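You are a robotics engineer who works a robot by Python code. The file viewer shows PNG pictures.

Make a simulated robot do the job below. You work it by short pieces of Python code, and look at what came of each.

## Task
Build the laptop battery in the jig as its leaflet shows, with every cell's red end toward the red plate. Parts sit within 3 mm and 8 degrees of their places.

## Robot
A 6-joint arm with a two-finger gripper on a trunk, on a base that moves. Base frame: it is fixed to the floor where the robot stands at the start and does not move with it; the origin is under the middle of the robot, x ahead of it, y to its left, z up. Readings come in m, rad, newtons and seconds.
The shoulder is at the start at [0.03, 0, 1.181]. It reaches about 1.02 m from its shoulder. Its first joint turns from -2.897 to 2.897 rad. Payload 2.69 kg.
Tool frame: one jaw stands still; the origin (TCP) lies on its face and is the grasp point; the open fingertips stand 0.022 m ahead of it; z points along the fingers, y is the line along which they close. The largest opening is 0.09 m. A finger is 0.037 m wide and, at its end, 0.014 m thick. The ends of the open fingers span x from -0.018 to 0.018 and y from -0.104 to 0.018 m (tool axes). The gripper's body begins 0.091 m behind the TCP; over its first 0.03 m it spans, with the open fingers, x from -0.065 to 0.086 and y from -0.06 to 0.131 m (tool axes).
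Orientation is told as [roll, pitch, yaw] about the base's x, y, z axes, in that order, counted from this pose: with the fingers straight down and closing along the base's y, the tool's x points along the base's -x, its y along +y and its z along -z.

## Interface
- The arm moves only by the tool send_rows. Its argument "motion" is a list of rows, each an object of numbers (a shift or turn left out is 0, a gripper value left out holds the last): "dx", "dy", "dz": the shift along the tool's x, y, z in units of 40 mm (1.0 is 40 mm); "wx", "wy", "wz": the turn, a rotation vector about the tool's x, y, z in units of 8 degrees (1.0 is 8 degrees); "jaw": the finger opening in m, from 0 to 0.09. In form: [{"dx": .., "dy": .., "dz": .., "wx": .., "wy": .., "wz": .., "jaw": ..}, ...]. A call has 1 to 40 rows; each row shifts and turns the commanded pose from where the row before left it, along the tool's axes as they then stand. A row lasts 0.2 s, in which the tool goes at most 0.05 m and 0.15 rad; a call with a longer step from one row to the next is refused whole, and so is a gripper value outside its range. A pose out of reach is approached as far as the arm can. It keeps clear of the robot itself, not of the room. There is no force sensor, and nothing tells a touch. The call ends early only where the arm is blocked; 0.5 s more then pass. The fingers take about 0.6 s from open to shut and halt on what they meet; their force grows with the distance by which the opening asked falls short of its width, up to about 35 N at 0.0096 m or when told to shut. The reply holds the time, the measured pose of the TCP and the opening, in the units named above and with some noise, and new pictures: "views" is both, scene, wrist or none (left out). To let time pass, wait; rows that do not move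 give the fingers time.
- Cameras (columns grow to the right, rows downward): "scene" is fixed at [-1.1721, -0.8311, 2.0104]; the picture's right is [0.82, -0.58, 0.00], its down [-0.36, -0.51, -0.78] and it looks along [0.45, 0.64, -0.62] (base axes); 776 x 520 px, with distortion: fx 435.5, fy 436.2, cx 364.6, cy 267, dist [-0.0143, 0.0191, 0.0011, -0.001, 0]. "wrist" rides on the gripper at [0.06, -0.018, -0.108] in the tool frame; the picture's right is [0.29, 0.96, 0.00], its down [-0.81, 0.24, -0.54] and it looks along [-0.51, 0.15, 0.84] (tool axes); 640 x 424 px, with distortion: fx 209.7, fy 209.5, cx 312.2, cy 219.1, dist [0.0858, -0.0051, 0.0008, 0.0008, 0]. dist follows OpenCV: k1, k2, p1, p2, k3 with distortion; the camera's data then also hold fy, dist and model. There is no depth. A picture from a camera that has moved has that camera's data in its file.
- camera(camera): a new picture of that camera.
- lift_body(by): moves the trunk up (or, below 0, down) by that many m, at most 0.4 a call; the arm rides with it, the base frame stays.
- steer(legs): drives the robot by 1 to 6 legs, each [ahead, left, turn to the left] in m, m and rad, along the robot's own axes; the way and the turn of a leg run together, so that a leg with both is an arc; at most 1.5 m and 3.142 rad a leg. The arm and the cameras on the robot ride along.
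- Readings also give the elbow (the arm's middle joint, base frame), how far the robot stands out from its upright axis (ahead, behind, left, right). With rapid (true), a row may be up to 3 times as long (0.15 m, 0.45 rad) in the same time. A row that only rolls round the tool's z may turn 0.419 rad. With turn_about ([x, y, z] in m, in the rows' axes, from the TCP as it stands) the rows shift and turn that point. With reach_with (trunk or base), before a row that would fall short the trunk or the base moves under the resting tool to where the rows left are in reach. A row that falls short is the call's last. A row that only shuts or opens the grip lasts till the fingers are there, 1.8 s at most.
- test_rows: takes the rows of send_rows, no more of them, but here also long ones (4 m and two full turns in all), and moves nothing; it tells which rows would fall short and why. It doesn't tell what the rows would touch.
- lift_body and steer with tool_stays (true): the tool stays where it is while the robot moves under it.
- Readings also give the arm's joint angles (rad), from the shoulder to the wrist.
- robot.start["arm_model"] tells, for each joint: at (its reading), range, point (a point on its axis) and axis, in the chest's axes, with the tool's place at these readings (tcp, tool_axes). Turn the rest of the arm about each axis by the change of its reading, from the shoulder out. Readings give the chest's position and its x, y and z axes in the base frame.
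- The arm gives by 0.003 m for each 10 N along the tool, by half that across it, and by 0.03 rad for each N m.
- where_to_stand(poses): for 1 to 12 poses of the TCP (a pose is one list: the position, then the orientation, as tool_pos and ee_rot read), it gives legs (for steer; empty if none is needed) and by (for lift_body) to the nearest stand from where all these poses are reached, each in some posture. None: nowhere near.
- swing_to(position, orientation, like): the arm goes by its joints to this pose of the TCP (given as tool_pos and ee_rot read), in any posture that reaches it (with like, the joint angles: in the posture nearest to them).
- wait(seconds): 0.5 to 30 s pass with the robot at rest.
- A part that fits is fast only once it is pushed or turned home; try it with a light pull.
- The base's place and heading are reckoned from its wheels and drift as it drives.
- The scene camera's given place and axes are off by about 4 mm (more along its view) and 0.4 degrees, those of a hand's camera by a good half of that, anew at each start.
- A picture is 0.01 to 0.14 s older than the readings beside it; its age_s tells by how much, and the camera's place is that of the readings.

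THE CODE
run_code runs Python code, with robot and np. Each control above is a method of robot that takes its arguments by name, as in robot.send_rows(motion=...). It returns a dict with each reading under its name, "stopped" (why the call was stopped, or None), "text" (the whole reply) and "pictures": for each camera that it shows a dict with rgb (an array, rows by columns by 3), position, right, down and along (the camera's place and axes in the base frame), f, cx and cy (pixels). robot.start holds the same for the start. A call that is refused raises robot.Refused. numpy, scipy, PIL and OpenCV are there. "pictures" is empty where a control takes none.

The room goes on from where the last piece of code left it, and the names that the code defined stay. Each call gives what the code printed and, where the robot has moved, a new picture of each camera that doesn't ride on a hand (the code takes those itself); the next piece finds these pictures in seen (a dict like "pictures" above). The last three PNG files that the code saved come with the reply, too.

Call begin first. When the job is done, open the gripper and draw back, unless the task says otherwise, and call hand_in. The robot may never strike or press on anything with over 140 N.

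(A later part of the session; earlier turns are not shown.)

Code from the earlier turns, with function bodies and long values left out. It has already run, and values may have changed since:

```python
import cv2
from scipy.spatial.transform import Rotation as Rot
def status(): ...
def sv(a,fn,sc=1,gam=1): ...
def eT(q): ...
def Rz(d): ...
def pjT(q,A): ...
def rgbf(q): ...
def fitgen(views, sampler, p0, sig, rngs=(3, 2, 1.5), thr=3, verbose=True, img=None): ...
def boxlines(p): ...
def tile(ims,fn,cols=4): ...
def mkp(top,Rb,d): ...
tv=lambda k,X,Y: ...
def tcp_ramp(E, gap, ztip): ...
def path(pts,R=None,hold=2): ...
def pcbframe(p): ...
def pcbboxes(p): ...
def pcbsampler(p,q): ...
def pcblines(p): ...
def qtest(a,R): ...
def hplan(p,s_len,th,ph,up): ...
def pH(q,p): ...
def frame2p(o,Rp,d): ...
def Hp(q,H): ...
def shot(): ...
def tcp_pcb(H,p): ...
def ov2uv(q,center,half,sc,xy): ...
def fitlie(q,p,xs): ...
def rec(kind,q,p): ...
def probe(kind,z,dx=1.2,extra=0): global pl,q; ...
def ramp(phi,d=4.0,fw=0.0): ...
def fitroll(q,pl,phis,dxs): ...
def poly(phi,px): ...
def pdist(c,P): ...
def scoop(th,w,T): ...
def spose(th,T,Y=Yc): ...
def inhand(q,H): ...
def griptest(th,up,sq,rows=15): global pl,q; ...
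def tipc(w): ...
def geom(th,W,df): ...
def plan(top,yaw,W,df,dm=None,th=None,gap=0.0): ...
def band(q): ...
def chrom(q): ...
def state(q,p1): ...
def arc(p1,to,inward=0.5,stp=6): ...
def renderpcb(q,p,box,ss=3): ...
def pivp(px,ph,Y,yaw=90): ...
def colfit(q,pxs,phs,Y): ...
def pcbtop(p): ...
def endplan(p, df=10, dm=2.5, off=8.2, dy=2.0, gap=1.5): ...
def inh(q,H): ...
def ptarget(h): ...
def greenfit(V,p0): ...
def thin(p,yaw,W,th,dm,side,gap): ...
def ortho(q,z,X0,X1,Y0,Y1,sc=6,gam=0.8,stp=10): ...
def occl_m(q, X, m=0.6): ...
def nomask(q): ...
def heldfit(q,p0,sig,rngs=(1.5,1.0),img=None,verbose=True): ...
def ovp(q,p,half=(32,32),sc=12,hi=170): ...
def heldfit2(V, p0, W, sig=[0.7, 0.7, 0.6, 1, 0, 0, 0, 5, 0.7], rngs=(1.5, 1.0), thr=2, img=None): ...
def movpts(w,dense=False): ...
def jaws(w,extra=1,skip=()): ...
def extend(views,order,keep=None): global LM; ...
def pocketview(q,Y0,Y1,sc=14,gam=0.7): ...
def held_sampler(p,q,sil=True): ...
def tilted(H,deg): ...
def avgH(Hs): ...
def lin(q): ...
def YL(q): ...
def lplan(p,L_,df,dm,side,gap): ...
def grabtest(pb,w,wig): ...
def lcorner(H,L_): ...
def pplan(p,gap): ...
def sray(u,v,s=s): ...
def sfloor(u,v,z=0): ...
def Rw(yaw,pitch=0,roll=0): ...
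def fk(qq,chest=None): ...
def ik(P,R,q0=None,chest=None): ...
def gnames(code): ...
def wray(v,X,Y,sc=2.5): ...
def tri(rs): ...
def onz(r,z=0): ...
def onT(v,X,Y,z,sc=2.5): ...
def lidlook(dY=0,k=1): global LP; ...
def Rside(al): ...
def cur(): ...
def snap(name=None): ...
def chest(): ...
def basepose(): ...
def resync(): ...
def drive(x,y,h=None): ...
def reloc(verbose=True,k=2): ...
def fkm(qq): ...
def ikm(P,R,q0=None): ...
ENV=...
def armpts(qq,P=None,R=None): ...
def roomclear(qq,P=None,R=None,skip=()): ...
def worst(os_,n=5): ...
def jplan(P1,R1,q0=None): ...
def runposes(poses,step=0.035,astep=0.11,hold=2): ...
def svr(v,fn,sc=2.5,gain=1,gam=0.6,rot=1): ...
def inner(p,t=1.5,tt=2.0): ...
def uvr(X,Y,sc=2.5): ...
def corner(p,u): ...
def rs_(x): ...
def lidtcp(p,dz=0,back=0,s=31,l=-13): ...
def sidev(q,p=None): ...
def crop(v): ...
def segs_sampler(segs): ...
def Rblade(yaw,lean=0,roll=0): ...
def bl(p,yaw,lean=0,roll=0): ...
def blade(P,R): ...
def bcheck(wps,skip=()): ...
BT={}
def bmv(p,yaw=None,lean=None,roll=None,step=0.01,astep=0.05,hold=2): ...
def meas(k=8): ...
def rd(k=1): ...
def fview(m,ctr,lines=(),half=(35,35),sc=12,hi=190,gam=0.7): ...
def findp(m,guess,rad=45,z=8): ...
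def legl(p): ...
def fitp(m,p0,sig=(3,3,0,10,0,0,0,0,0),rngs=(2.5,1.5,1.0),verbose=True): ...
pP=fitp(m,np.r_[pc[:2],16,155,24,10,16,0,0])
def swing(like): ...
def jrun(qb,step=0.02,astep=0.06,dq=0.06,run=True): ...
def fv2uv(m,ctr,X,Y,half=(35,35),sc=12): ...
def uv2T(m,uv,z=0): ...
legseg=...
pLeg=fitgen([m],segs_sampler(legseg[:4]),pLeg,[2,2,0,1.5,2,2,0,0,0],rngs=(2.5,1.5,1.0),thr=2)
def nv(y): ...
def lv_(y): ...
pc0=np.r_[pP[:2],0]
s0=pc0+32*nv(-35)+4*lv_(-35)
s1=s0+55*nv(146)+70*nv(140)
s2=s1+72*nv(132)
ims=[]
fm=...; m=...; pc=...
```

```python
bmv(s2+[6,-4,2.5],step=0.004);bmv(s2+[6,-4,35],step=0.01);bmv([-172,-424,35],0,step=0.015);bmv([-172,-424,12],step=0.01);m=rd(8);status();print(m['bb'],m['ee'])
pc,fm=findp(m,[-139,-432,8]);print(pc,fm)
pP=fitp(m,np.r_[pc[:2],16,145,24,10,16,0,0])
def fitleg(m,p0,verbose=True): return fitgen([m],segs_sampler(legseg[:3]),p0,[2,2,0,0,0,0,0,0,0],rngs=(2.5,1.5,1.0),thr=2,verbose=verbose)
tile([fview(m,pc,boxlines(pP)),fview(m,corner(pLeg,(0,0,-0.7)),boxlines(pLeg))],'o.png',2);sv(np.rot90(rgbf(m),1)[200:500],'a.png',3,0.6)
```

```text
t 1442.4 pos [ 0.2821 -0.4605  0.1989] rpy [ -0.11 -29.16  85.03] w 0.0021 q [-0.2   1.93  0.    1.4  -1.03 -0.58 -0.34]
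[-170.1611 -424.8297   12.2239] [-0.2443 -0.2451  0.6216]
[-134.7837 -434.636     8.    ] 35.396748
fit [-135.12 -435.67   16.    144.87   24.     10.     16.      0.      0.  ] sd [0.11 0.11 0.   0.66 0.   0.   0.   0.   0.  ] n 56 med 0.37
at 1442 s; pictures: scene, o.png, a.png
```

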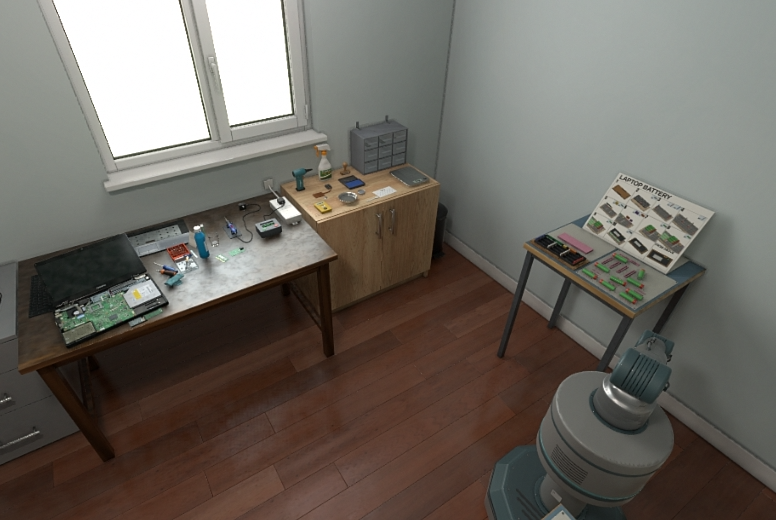

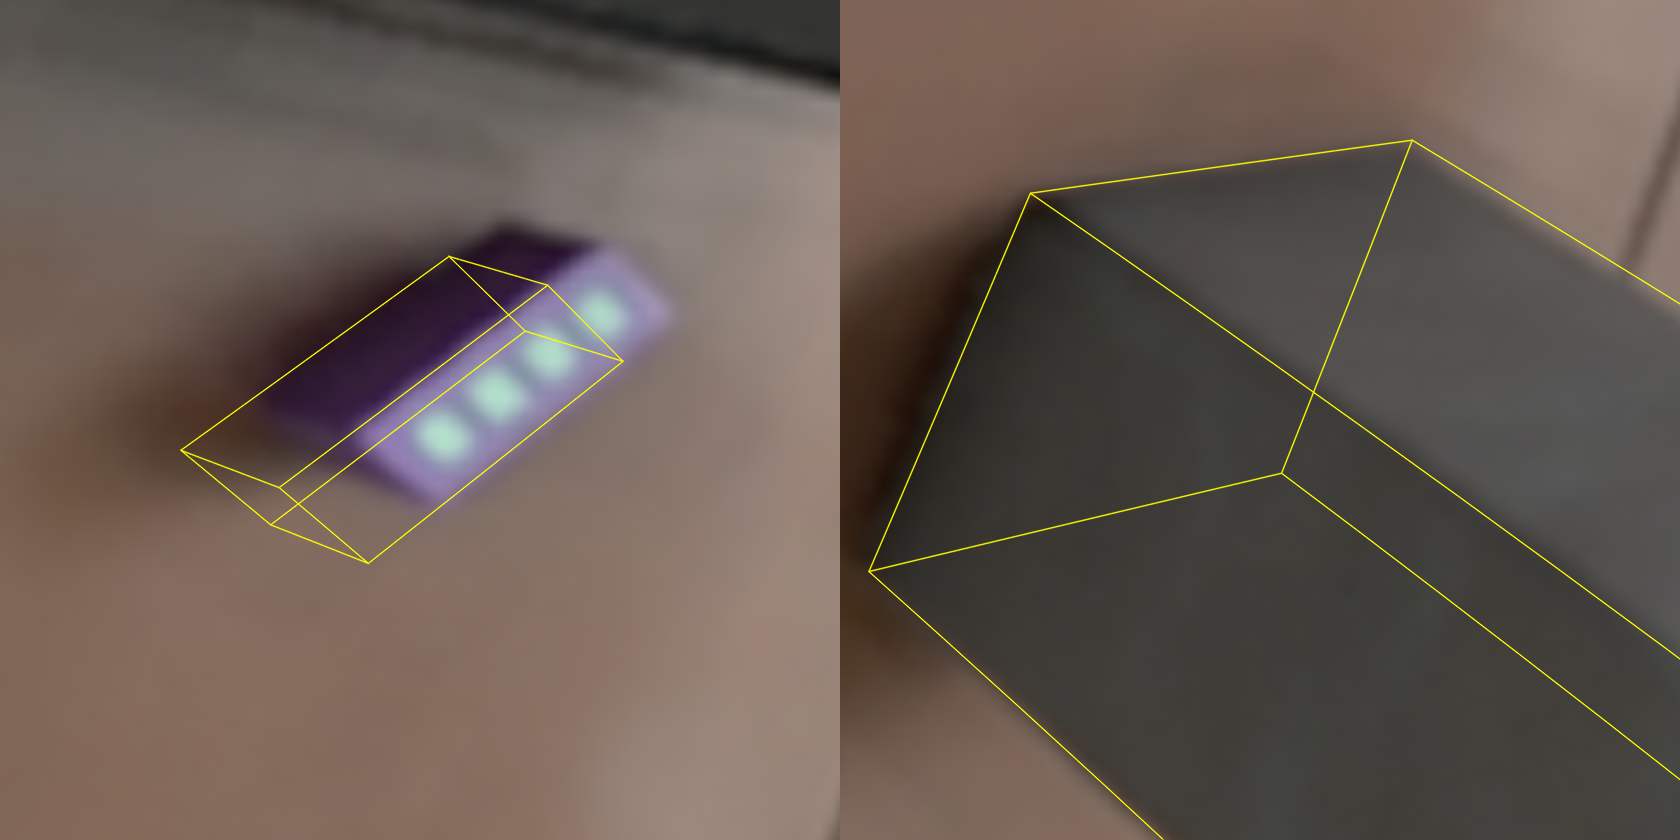

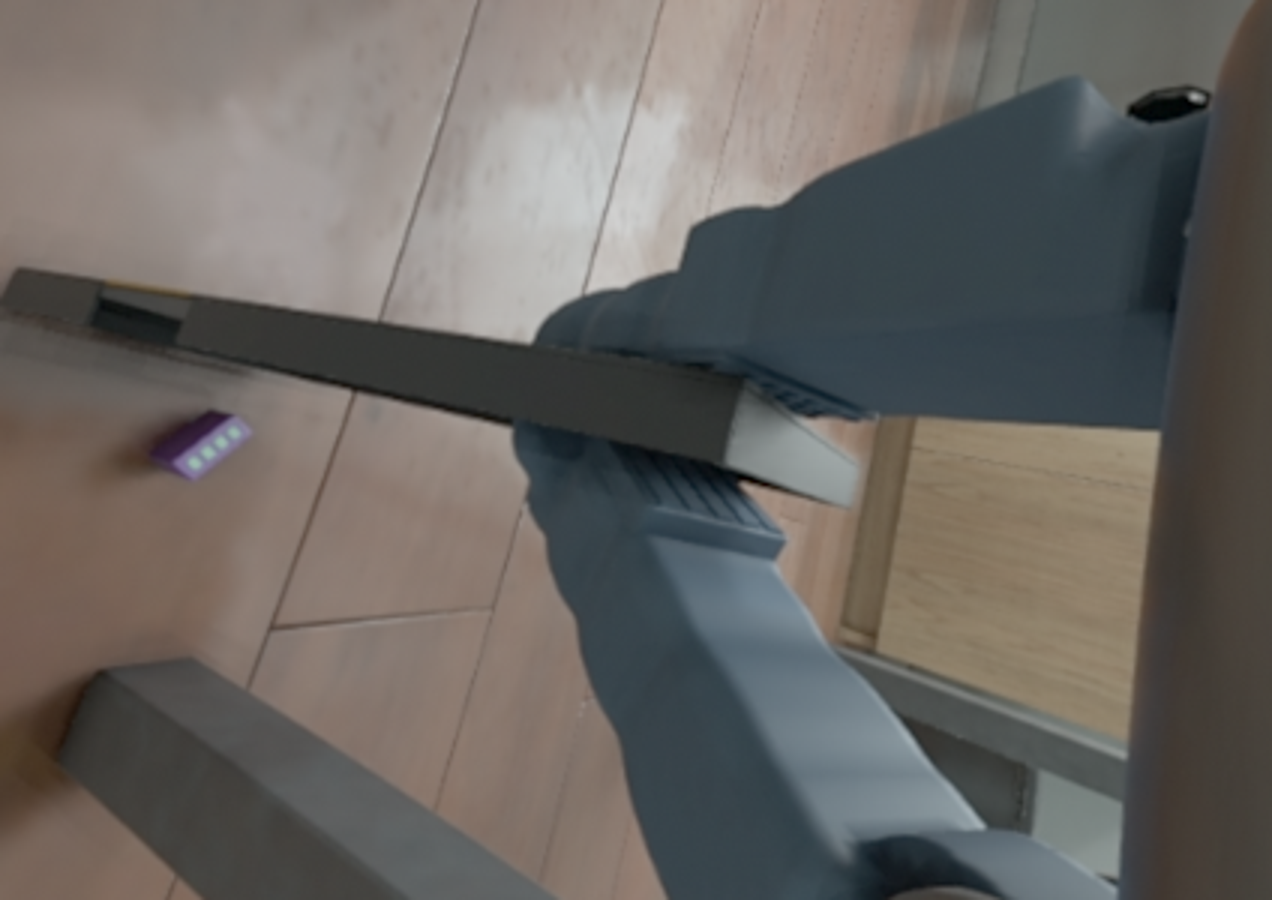

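```python
def leds(m,guess,rad=22):
    uv=pjT(m,np.array(guess,float));I=rgbf(m);F=cv2.GaussianBlur(I[...,1]-0.65*I[...,0]-0.2*I[...,2],(0,0),0.6)
    yy,xx=np.mgrid[:424,:640];F=np.where(np.hypot(xx-uv[0],yy-uv[1])<rad,F,0);mx=cv2.dilate(F,np.ones((3,3)));js,is_=np.nonzero((F==mx)&(F>0.6*F.max()))
    o=[]
    for j,i in sorted(zip(js,is_),key=lambda t:-F[t])[:4]:
        w=np.clip(F[j-2:j+3,i-2:i+3]-0.6*F[j,i],0,None)*(np.hypot(*np.mgrid[-2:3,-2:3])<2.1);o.append([i+(w*np.arange(-2,3)).sum()/w.sum(),j+(w.T*np.arange(-2,3)).sum()/w.sum()])
    return np.array(o)
def upfit(m,guess,verbose=True):
    U=leds(m,np.r_[guess[:2],16]);A=np.array([uv2T(m,u,16) for u in U]);c_=A.mean(0);d=np.linalg.svd(A-c_)[2][0];yaw=np.degrees(np.arctan2(d[1],d[0]))%180
    if verbose: print('leds',len(U),c_.round(2),round(yaw,1),np.sort((A-c_)@d).round(1))
    return np.r_[c_,yaw,24,10,16,0,0]
pP=upfit(m,pc);pP2=fitp(m,pP,rngs=(1.5,1.0))
ims=[fview(m,pc,boxlines(pP),sc=8)]
# blade at yaw 15 first, to gain some Y
b0=np.r_[pP[:2],0]-20*nv(15);print(b0)
bmv(b0+[0,0,12],15,step=0.01);bmv(b0+[0,0,2.5],step=0.004)
for d_ in (18,32):
    bmv(b0+d_*nv(18)+[0,0,2.5],step=0.003);m=rd(4);print(m['bb'].round(1));pP=upfit(m,m['bb']+8*nv(15));ims.append(fview(m,pP[:3]-[0,0,8],boxlines(pP),sc=8))
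tile(ims,'o.png',3)
```

```text
leds 4 [-139.75 -432.18   16.  ] 144.9 [-7.4 -2.5  2.5  7.5]
fit [-139.87 -432.32   16.    144.53   24.     10.     16.      0.      0.  ] sd [0.07 0.08 0.   0.51 0.   0.   0.   0.   0.  ] n 83 med 0.3
[-159.0666 -437.3586    0.    ]
[-138.5 -433.6    2.1]
leds 4 [-128.83 -430.46   16.  ] 130.7 [-7.5 -2.5  2.5  7.5]
[-124.5 -428.4    2.1]
leds 4 [-117.63 -429.22   16.  ] 111.7 [-7.2 -2.7  2.4  7.4]
at 1449 s; pictures: scene, o.png
```

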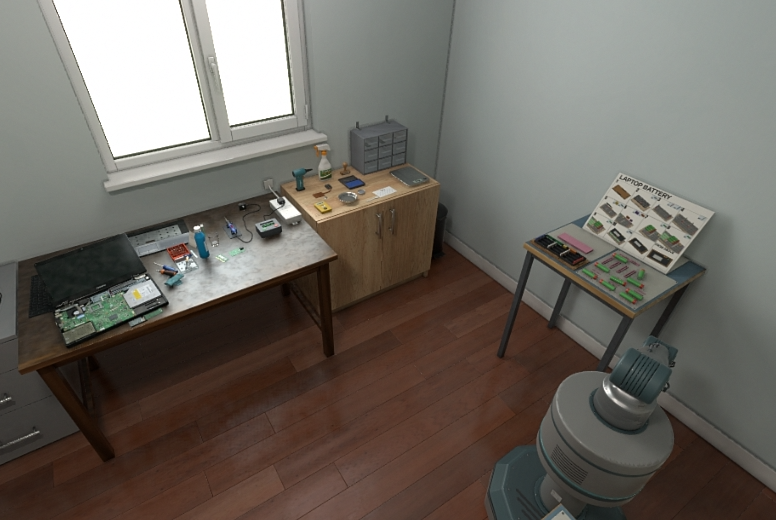

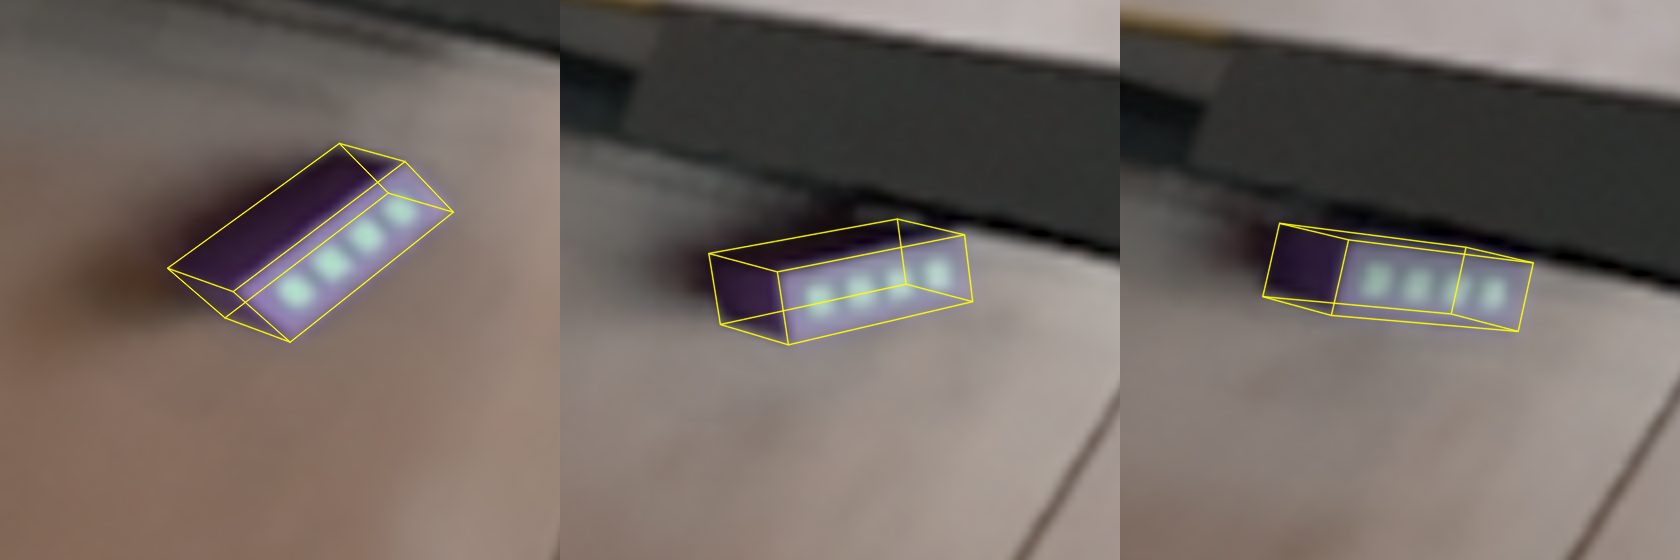

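```python
ims=[]
def step_(p,yaw=None,k=4,st=0.003,**kw):
    global m,pP
    bmv(p,yaw,step=st,astep=0.03,**kw);m=rd(k);print('blade',m['bb'].round(1),m['ee'].round(1),end=' ');pP=upfit(m,m['bb']+8*nv(BT['yaw']));ims.append(fview(m,pP[:3]-[0,0,8],boxlines(pP),sc=7));return m
b1=b0+47*nv(18);step_(b1+[0,0,2.5])
step_(b1+[7,1.5,2.5],5);step_(b1+[14,1.8,2.5],0)
tile(ims,'o.png',3)
```

```text
blade [-110.6 -425.1    2.6] [14.7  0.1  0.4] leds 4 [-103.45 -427.29   16.  ] 104.3 [-7.4 -2.4  2.4  7.3]
blade [-103.4 -424.     2.9] [ 5.  -0.   0.5] leds 4 [ -97.77 -425.1    16.  ] 94.5 [-7.3 -2.6  2.4  7.4]
blade [ -97.9 -422.7    3.2] [0.1 0.  0.1] leds 4 [ -92.82 -425.09   16.  ] 89.8 [-7.3 -2.6  2.5  7.4]
at 1453 s; pictures: scene, o.png
```

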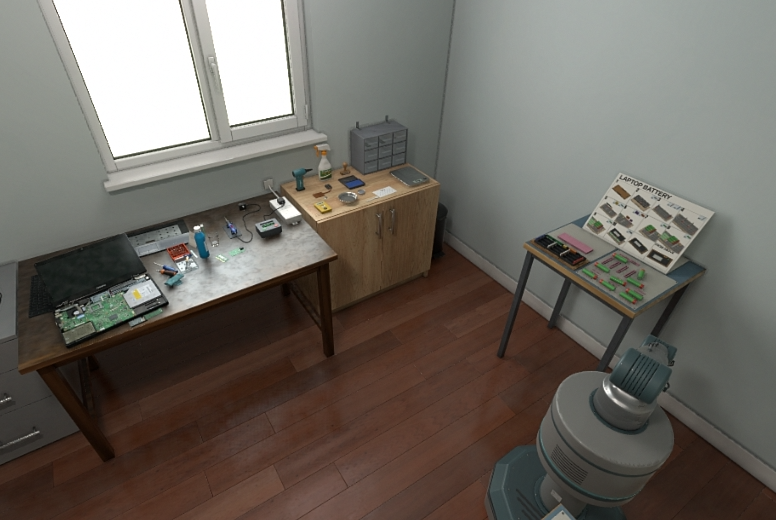

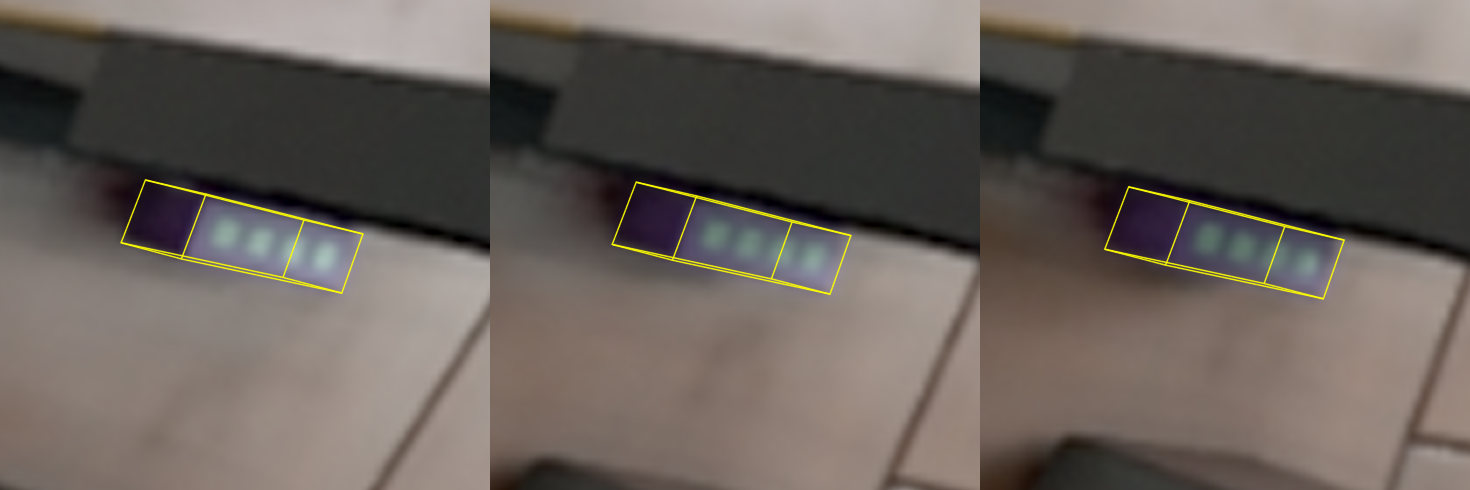

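```python
ims=[];bx=BT['p'].copy()
step_(bx+[-3,0,0]);step_(bx+[-3,0,10]);step_(bx+[0,0,10],st=0.002);step_(bx+[3.5,0,12],st=0.0015);step_(bx+[-3,0,11],st=0.0015)
tile(ims,'o.png',3)
```

```text
blade [-101.  -423.4    3. ] [0.1 0.1 0.2] leds 4 [ -93.12 -426.77   16.  ] 89.1 [-7.4 -2.6  2.8  7.3]
blade [-100.1 -422.5   11.7] [0.1 0.1 0.2] leds 4 [ -92.02 -425.67   16.  ] 90.0 [-7.1 -2.6  2.4  7.4]
blade [ -96.4 -421.5   12.2] [0.1 0.1 0.1] leds 4 [ -91.51 -424.96   16.  ] 89.6 [-7.4 -2.5  2.5  7.5]
blade [ -94.3 -420.9   15.6] [0.1 0.1 0.2] leds 4 [ -89.06 -425.19   16.  ] 90.3 [-7.3 -2.5  2.4  7.4]
blade [ -99.7 -421.    13.3] [0.1 0.  0.1] leds 4 [ -88.41 -424.88   16.  ] 89.8 [-7.4 -2.6  2.5  7.4]
at 1459 s; pictures: scene, o.png
```

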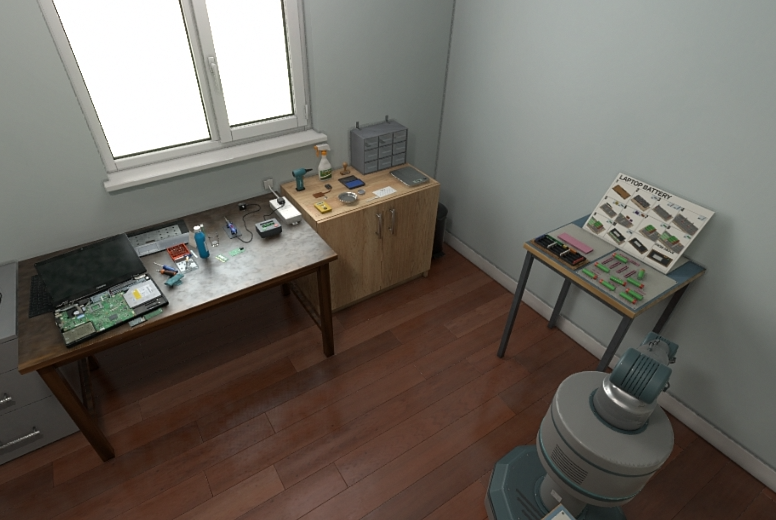

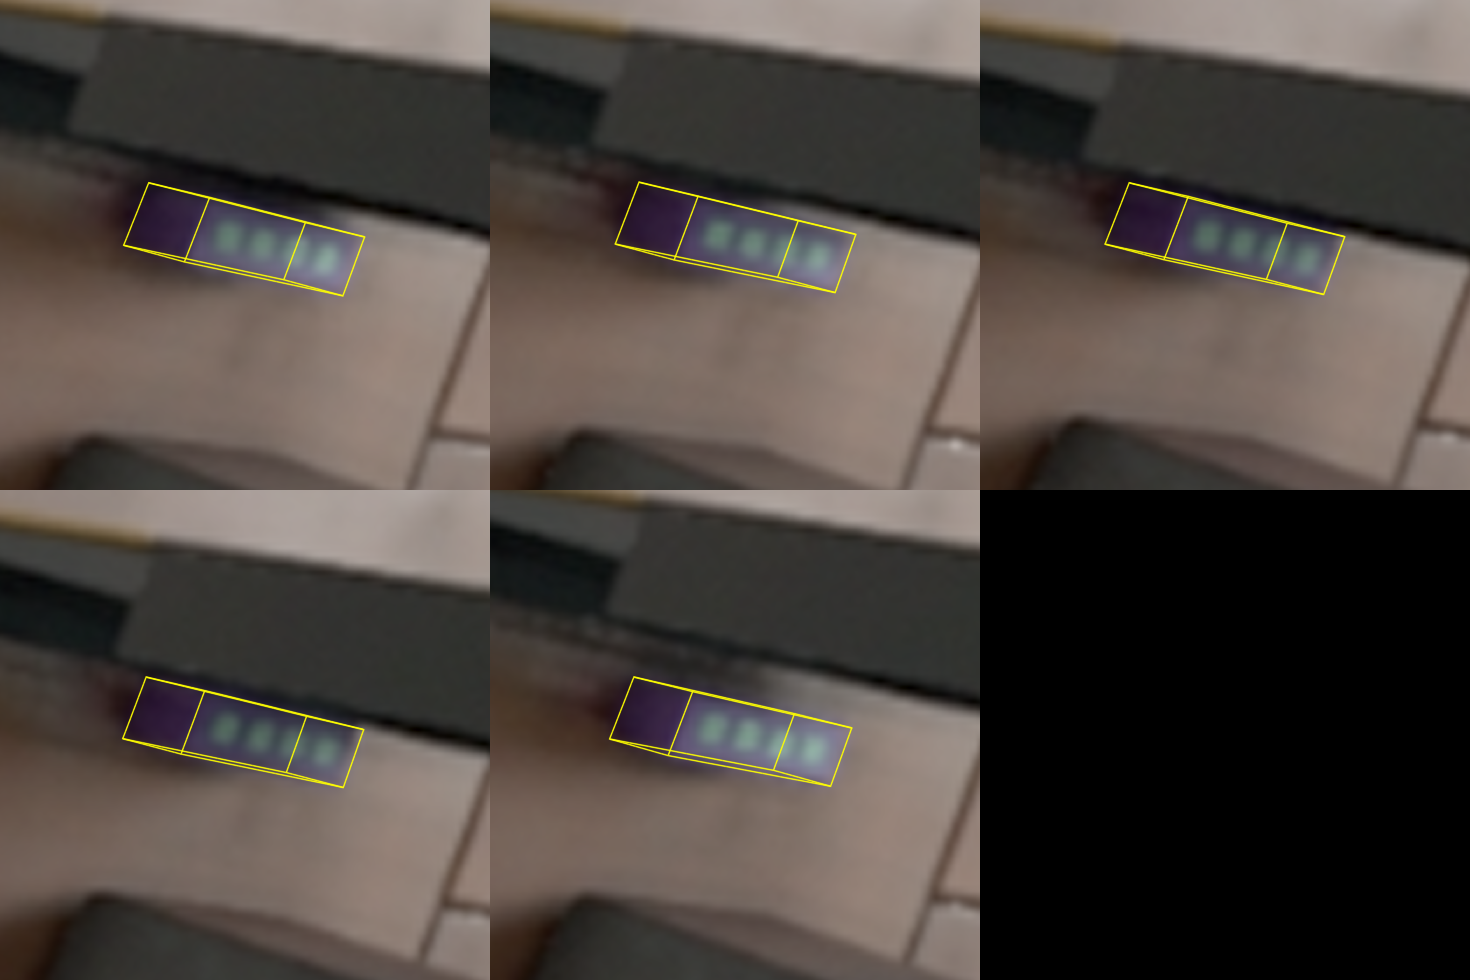

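```python
LEGX=pLeg[0]-pLeg[4]/2;print(LEGX)
def legfit(m):
    try:
        p=fitgen([m],segs_sampler([((-0.7,-1,-1),(0.8,-1,-1),10),((1,-1,-0.9),(1,-1,0.1),18),((-1,-1,-0.55),(-1,-1,0.1),12)]),pLeg,[2,2,0,0,0,0,0,0,0],rngs=(2.5,1.5,1.0),thr=2,verbose=False);return p[:2]-pLeg[:2]
    except Exception as e: return np.zeros(2)
def obs_(k=5,lines=None,tag=''):
    global m
    m=rd(k);d=legfit(m);m['d']=np.r_[d,0];b=m['b']-m['d']
    U=leds(m,np.r_[min(b[0]+5,LEGX-4),-425,16]+m['d']);A=np.array([uv2T(m,u,16) for u in U]).mean(0)-m['d']
    print(tag,'cmd',BT['p'].round(1),'| gap blade-leg %.2f'%(LEGX-b[0]),'Y %.1f'%b[1],'z %.2f'%m['bb'][2],'e',m['ee'].round(2),'| led gap %.2f Y %.1f n%d'%(LEGX-A[0],A[1],len(U)),'d',d.round(1))
    ims.append(fview(m,np.array([LEGX-8,-424,8])+m['d'],[] if lines is None else [L+m['d'] for L in lines],half=(26,22),sc=11,hi=150,gam=0.6));return m
ims=[]
bmv([-101,-423.5,2.5],step=0.003);obs_(3)
for X_ in (-82,-75,-72):
    bmv([X_,-423.5,2.5],step=0.003);obs_()
tile(ims,'o.png',2)
```

```text
-59.78680190788592
 cmd [-101.  -423.5    2.5] | gap blade-leg 36.92 Y -422.9 z 2.68 e [0.09 0.02 0.09] | led gap 28.30 Y -423.8 n4 d [-1.5 -1.5]
 cmd [ -82.  -423.5    2.5] | gap blade-leg 18.80 Y -423.2 z 1.99 e [0.07 0.03 0.14] | led gap 13.25 Y -423.5 n4 d [-0.8 -0.4]
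 cmd [ -75.  -423.5    2.5] | gap blade-leg 11.48 Y -422.3 z 0.19 e [0.1  0.03 0.16] | led gap 5.87 Y -423.3 n4 d [-1.2 -1.6]
 cmd [ -72.  -423.5    2.5] | gap blade-leg 10.60 Y -423.4 z 2.09 e [ 0.19 -0.29  0.2 ] | led gap 5.42 Y -423.3 n4 d [-0.7 -2.2]
at 1464 s; pictures: scene, o.png
```

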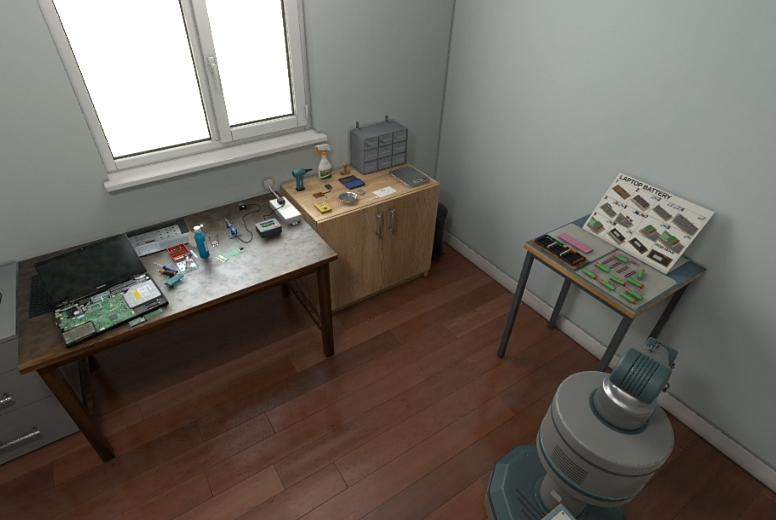

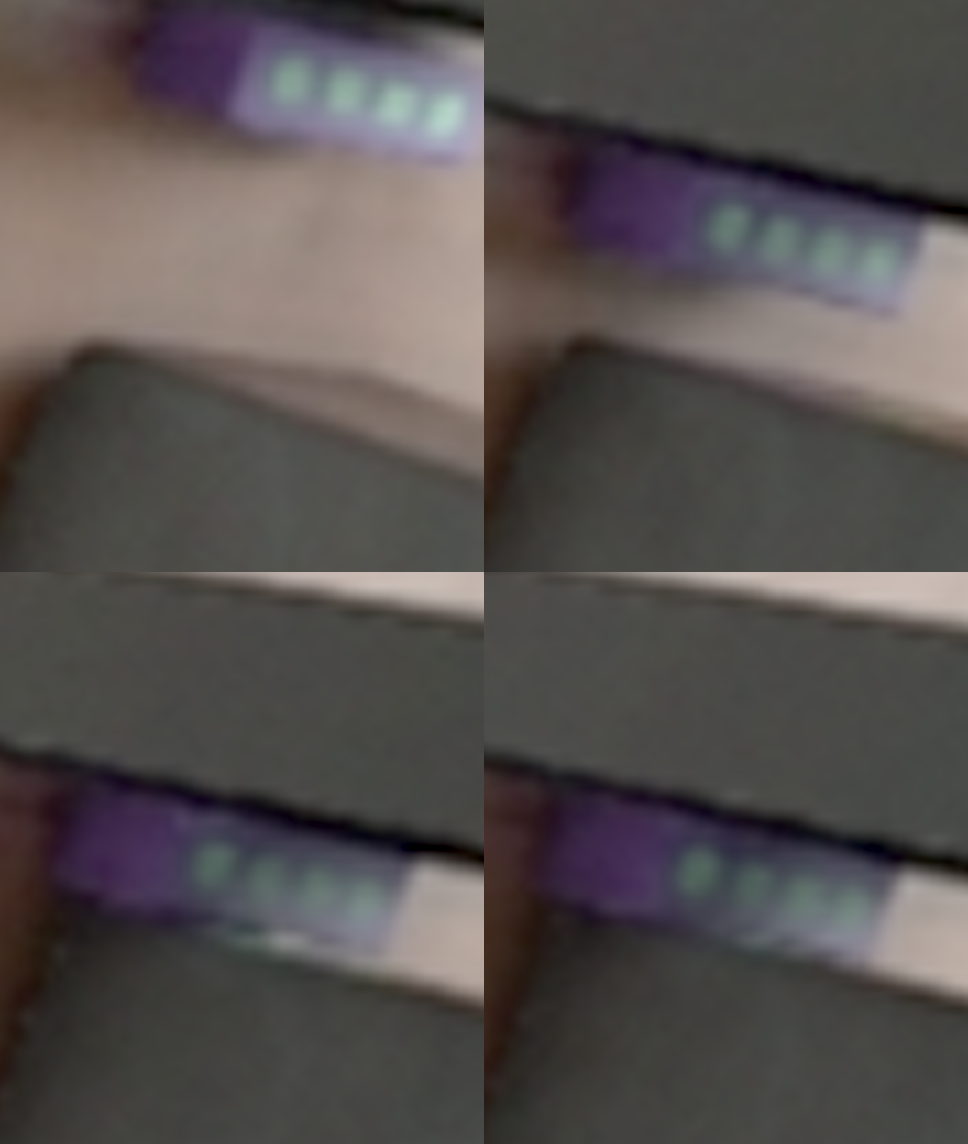

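```python
def leanp(psi,Y=-423.3,hang=False):
    s_,c_=np.sin(np.radians(psi)),np.cos(np.radians(psi));Rb=Rot.from_euler('y',psi,degrees=True).as_matrix()@Rz(90)
    T=np.array([LEGX-0.3,Y,16*c_]);return mkp(T+5*np.array([-c_,0,s_]),Rb,[24,10,16])
ims=[]
bmv([-77,-423.5,2.5],step=0.002);bmv([-77,-423.5,11],step=0.003);obs_(3)
bmv([-72.3,-423.5,11],step=0.0015);obs_()
for z_ in (12,13,13.7,14.4):
    bmv([-72.3,-423.5,z_],step=0.0007);obs_()
tile(ims,'o.png',3)
```

```text
cmd [ -77.  -423.5   11. ] | gap blade-leg 14.56 Y -425.0 z 11.83 e [0.05 0.26 0.38] | led gap 5.41 Y -423.2 n4 d [-0.1 -0.5]
 cmd [ -72.3 -423.5   11. ] | gap blade-leg 10.24 Y -423.6 z 10.50 e [ 0.12 -0.06  0.46] | led gap 4.89 Y -423.1 n4 d [-0.5 -1.7]
 cmd [ -72.3 -423.5   12. ] | gap blade-leg 10.03 Y -422.9 z 12.71 e [ 0.28 -0.2   0.23] | led gap 4.87 Y -421.5 n4 d [-1.4 -1.5]
 cmd [ -72.3 -423.5   13. ] | gap blade-leg 10.15 Y -424.5 z 13.06 e [ 0.06 -0.07  0.42] | led gap 4.95 Y -423.2 n4 d [-0.1 -1.2]
 cmd [ -72.3 -423.5   13.7] | gap blade-leg 10.26 Y -425.0 z 13.41 e [ 0.11 -0.23  0.42] | led gap 5.03 Y -423.3 n4 d [-0.4 -1.6]
 cmd [ -72.3 -423.5   14.4] | gap blade-leg 10.29 Y -425.2 z 14.88 e [ 0.14 -0.09  0.43] | led gap 5.05 Y -423.1 n4 d [-0.8 -0.6]
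at 1471 s; pictures: scene, o.png
```

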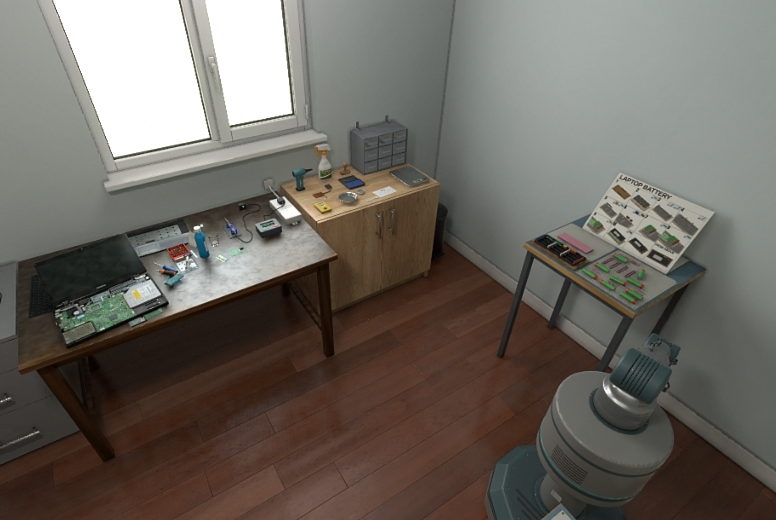

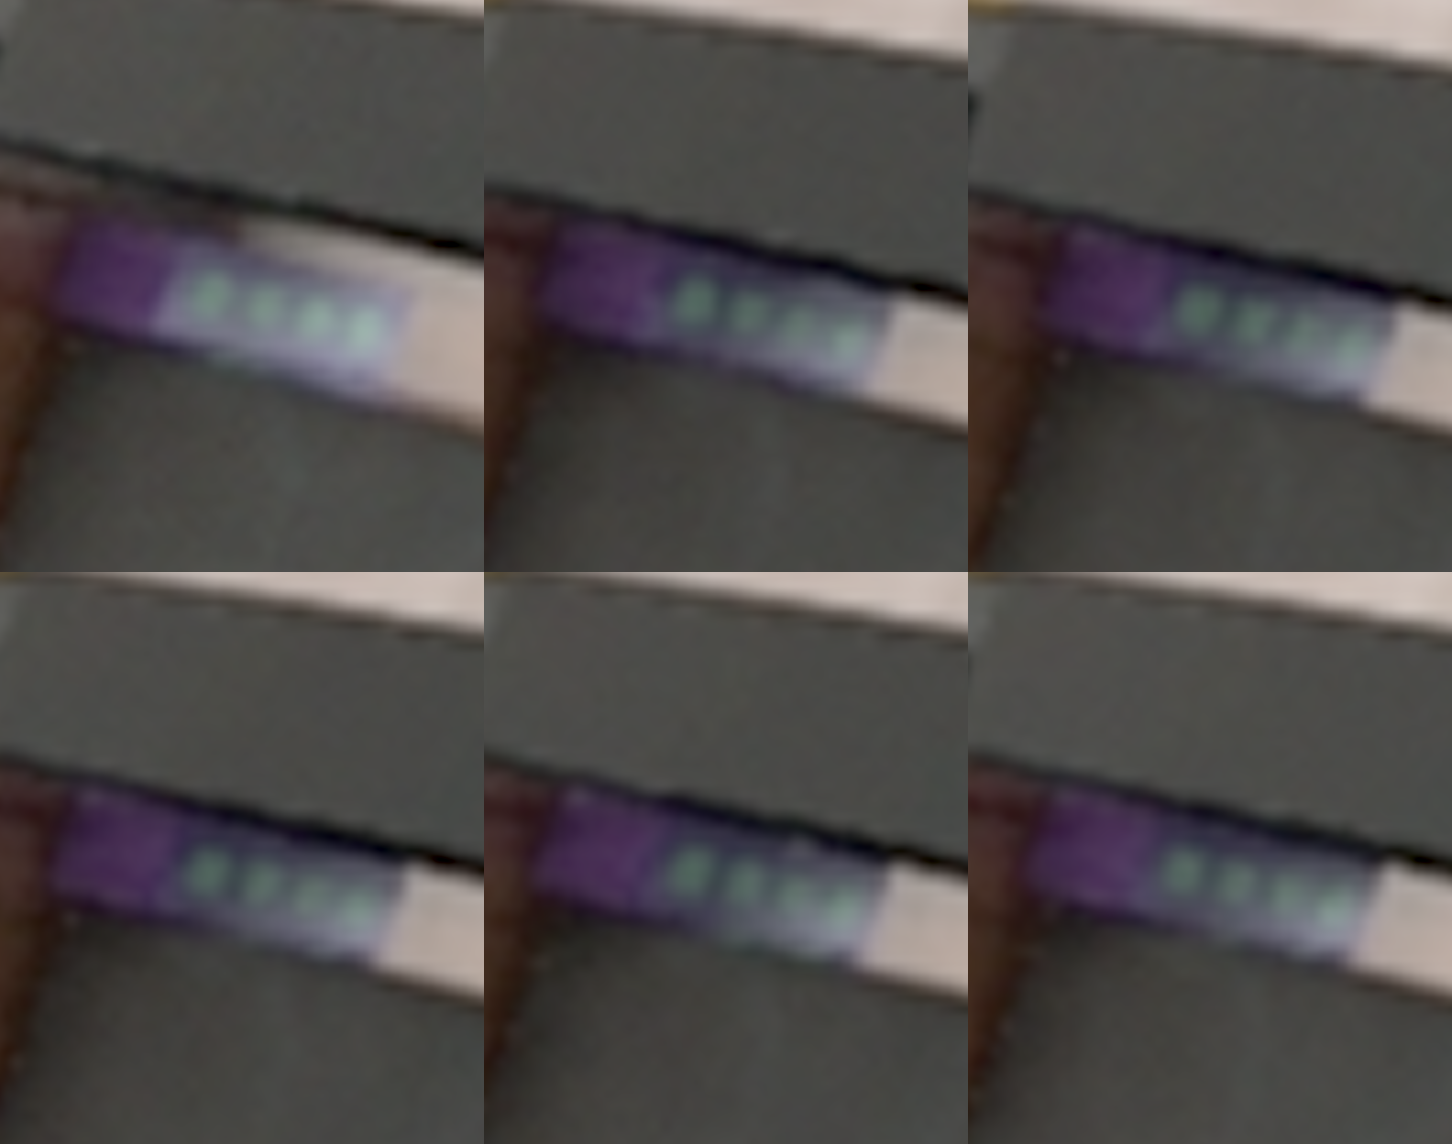

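```python
ims=[]
for z_ in (14.9,15.4,15.9):
    bmv([-72.3,-423.5,z_],step=0.0005);obs_()
tile(ims,'o.png',3)
```

```text
cmd [ -72.3 -423.5   14.9] | gap blade-leg 9.97 Y -424.6 z 14.74 e [ 0.26 -0.3   0.52] | led gap 4.78 Y -423.0 n4 d [-1.3 -2.1]
 cmd [ -72.3 -423.5   15.4] | gap blade-leg 10.20 Y -424.6 z 14.76 e [ 0.22 -0.25  0.49] | led gap 4.96 Y -421.8 n3 d [-0.4 -1.1]
 cmd [ -72.3 -423.5   15.9] | gap blade-leg 10.37 Y -424.3 z 16.65 e [ 0.14 -0.    0.55] | led gap 4.93 Y -422.0 n4 d [-0.6 -0.6]
at 1474 s; pictures: scene, o.png
```

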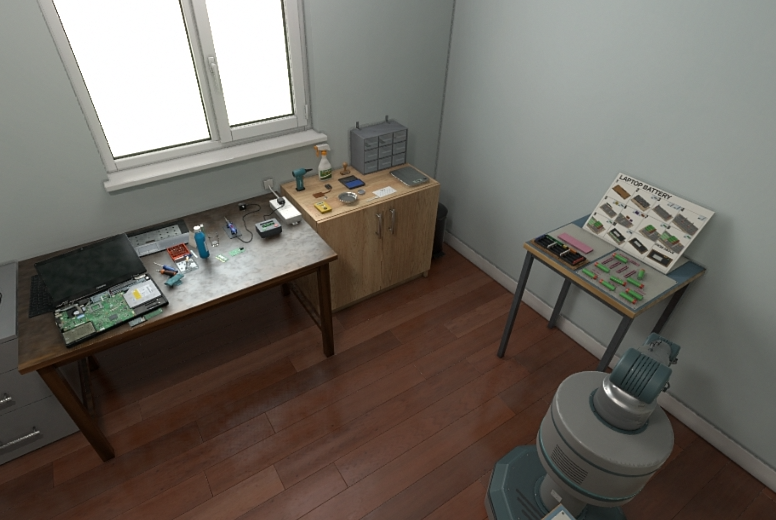

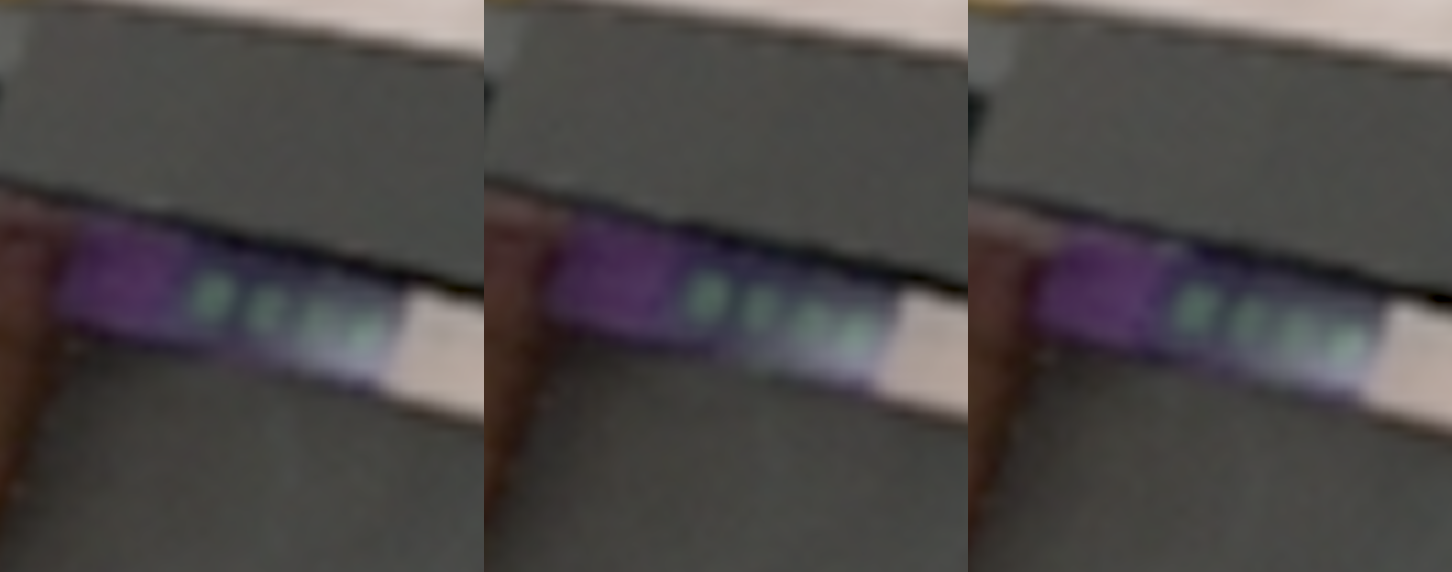

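```python
ims=[];obs_(6,boxlines(leanp(0)))
for z_ in (16.5,17.2):
    bmv([-72.3,-423.5,z_],step=0.0006);obs_(6,boxlines(leanp(0)))
tile(ims,'o.png',3)
```

```text
cmd [ -72.3 -423.5   15.9] | gap blade-leg 10.39 Y -424.2 z 16.65 e [ 0.14 -0.    0.55] | led gap 4.95 Y -421.9 n4 d [-0.6 -0.7]
 cmd [ -72.3 -423.5   16.5] | gap blade-leg 10.43 Y -424.0 z 16.59 e [0.14 0.01 0.49] | led gap 4.93 Y -421.8 n4 d [-0.6 -0.6]
 cmd [ -72.3 -423.5   17.2] | gap blade-leg 10.94 Y -426.5 z 17.26 e [ 0.13 -0.02  0.5 ] | led gap 5.62 Y -423.8 n4 d [ 0.1 -0.9]
at 1476 s; pictures: scene, o.png
```

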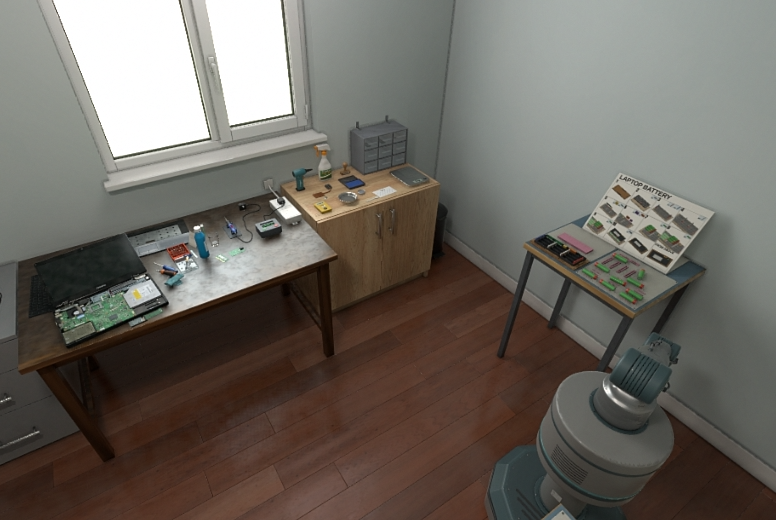

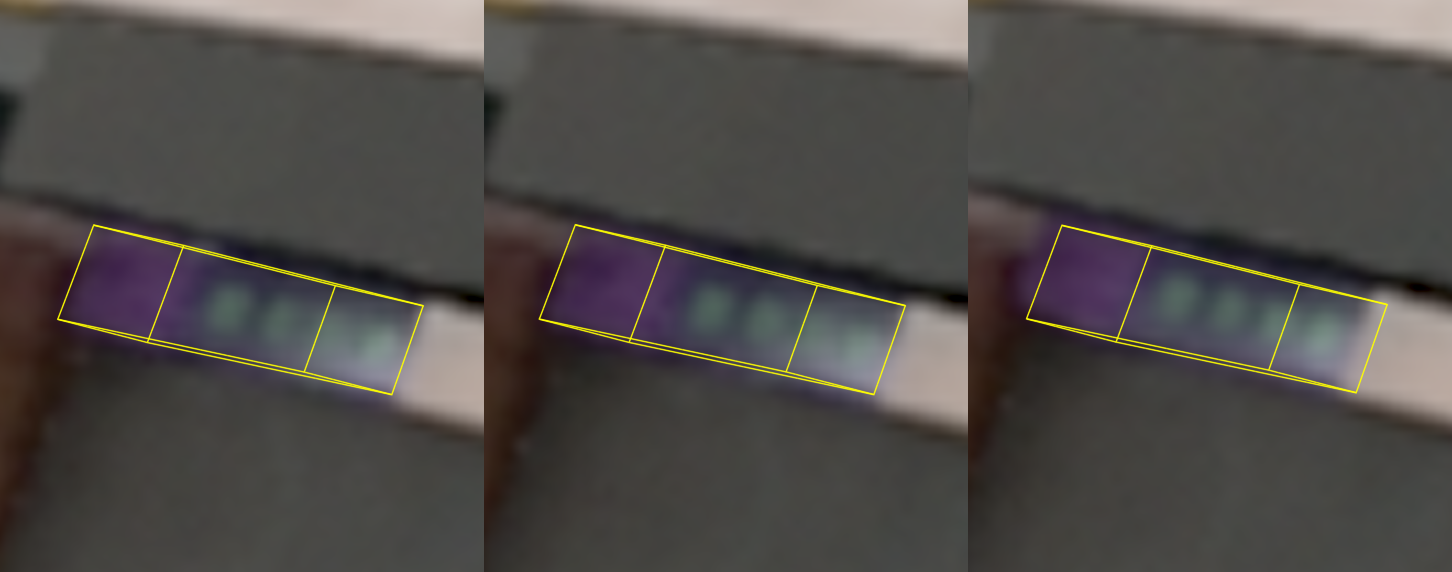

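```python
def fixv(m,sc=12):
    I=rgbf(m);uv=np.round(pjT(m,m['b']+[5,0,0])).astype(int);u0,v0=UV0
    c1=I[v0-24:v0+26,u0-20:u0+18];A=np.clip(c1/140,0,1)**0.6*255
    F=(c1[...,2]+c1[...,0]-2*c1[...,1])/(c1.sum(2)+25);B=np.clip((F+0.03)/0.25,0,1)[...,None].repeat(3,2)*255
    f=lambda a:cv2.resize(np.ascontiguousarray(np.rot90(a,1)).astype(np.float32),None,fx=sc,fy=sc,interpolation=cv2.INTER_CUBIC).clip(0,255).astype(np.uint8)
    return np.vstack([f(A),f(B)])
UV0=np.round(pjT(m,m['b']+[4,0,0])).astype(int);print(UV0)
fx=[fixv(m)]
for z_ in (17.8,18.4):
    bmv([-72.3,-423.5,z_],step=0.0006);obs_(8);fx.append(fixv(m))
tile(fx,'o.png',3)
```

```text
[313  85]
 cmd [ -72.3 -423.5   17.8] | gap blade-leg 10.15 Y -423.7 z 16.53 e [ 0.11 -0.23  0.47] | led gap 4.80 Y -421.7 n4 d [-0.2 -2.2]
 cmd [ -72.3 -423.5   18.4] | gap blade-leg 10.24 Y -424.3 z 18.24 e [ 0.11 -0.11  0.48] | led gap 4.87 Y -421.3 n4 d [ 0.2 -2.1]
at 1478 s; pictures: scene, o.png
```

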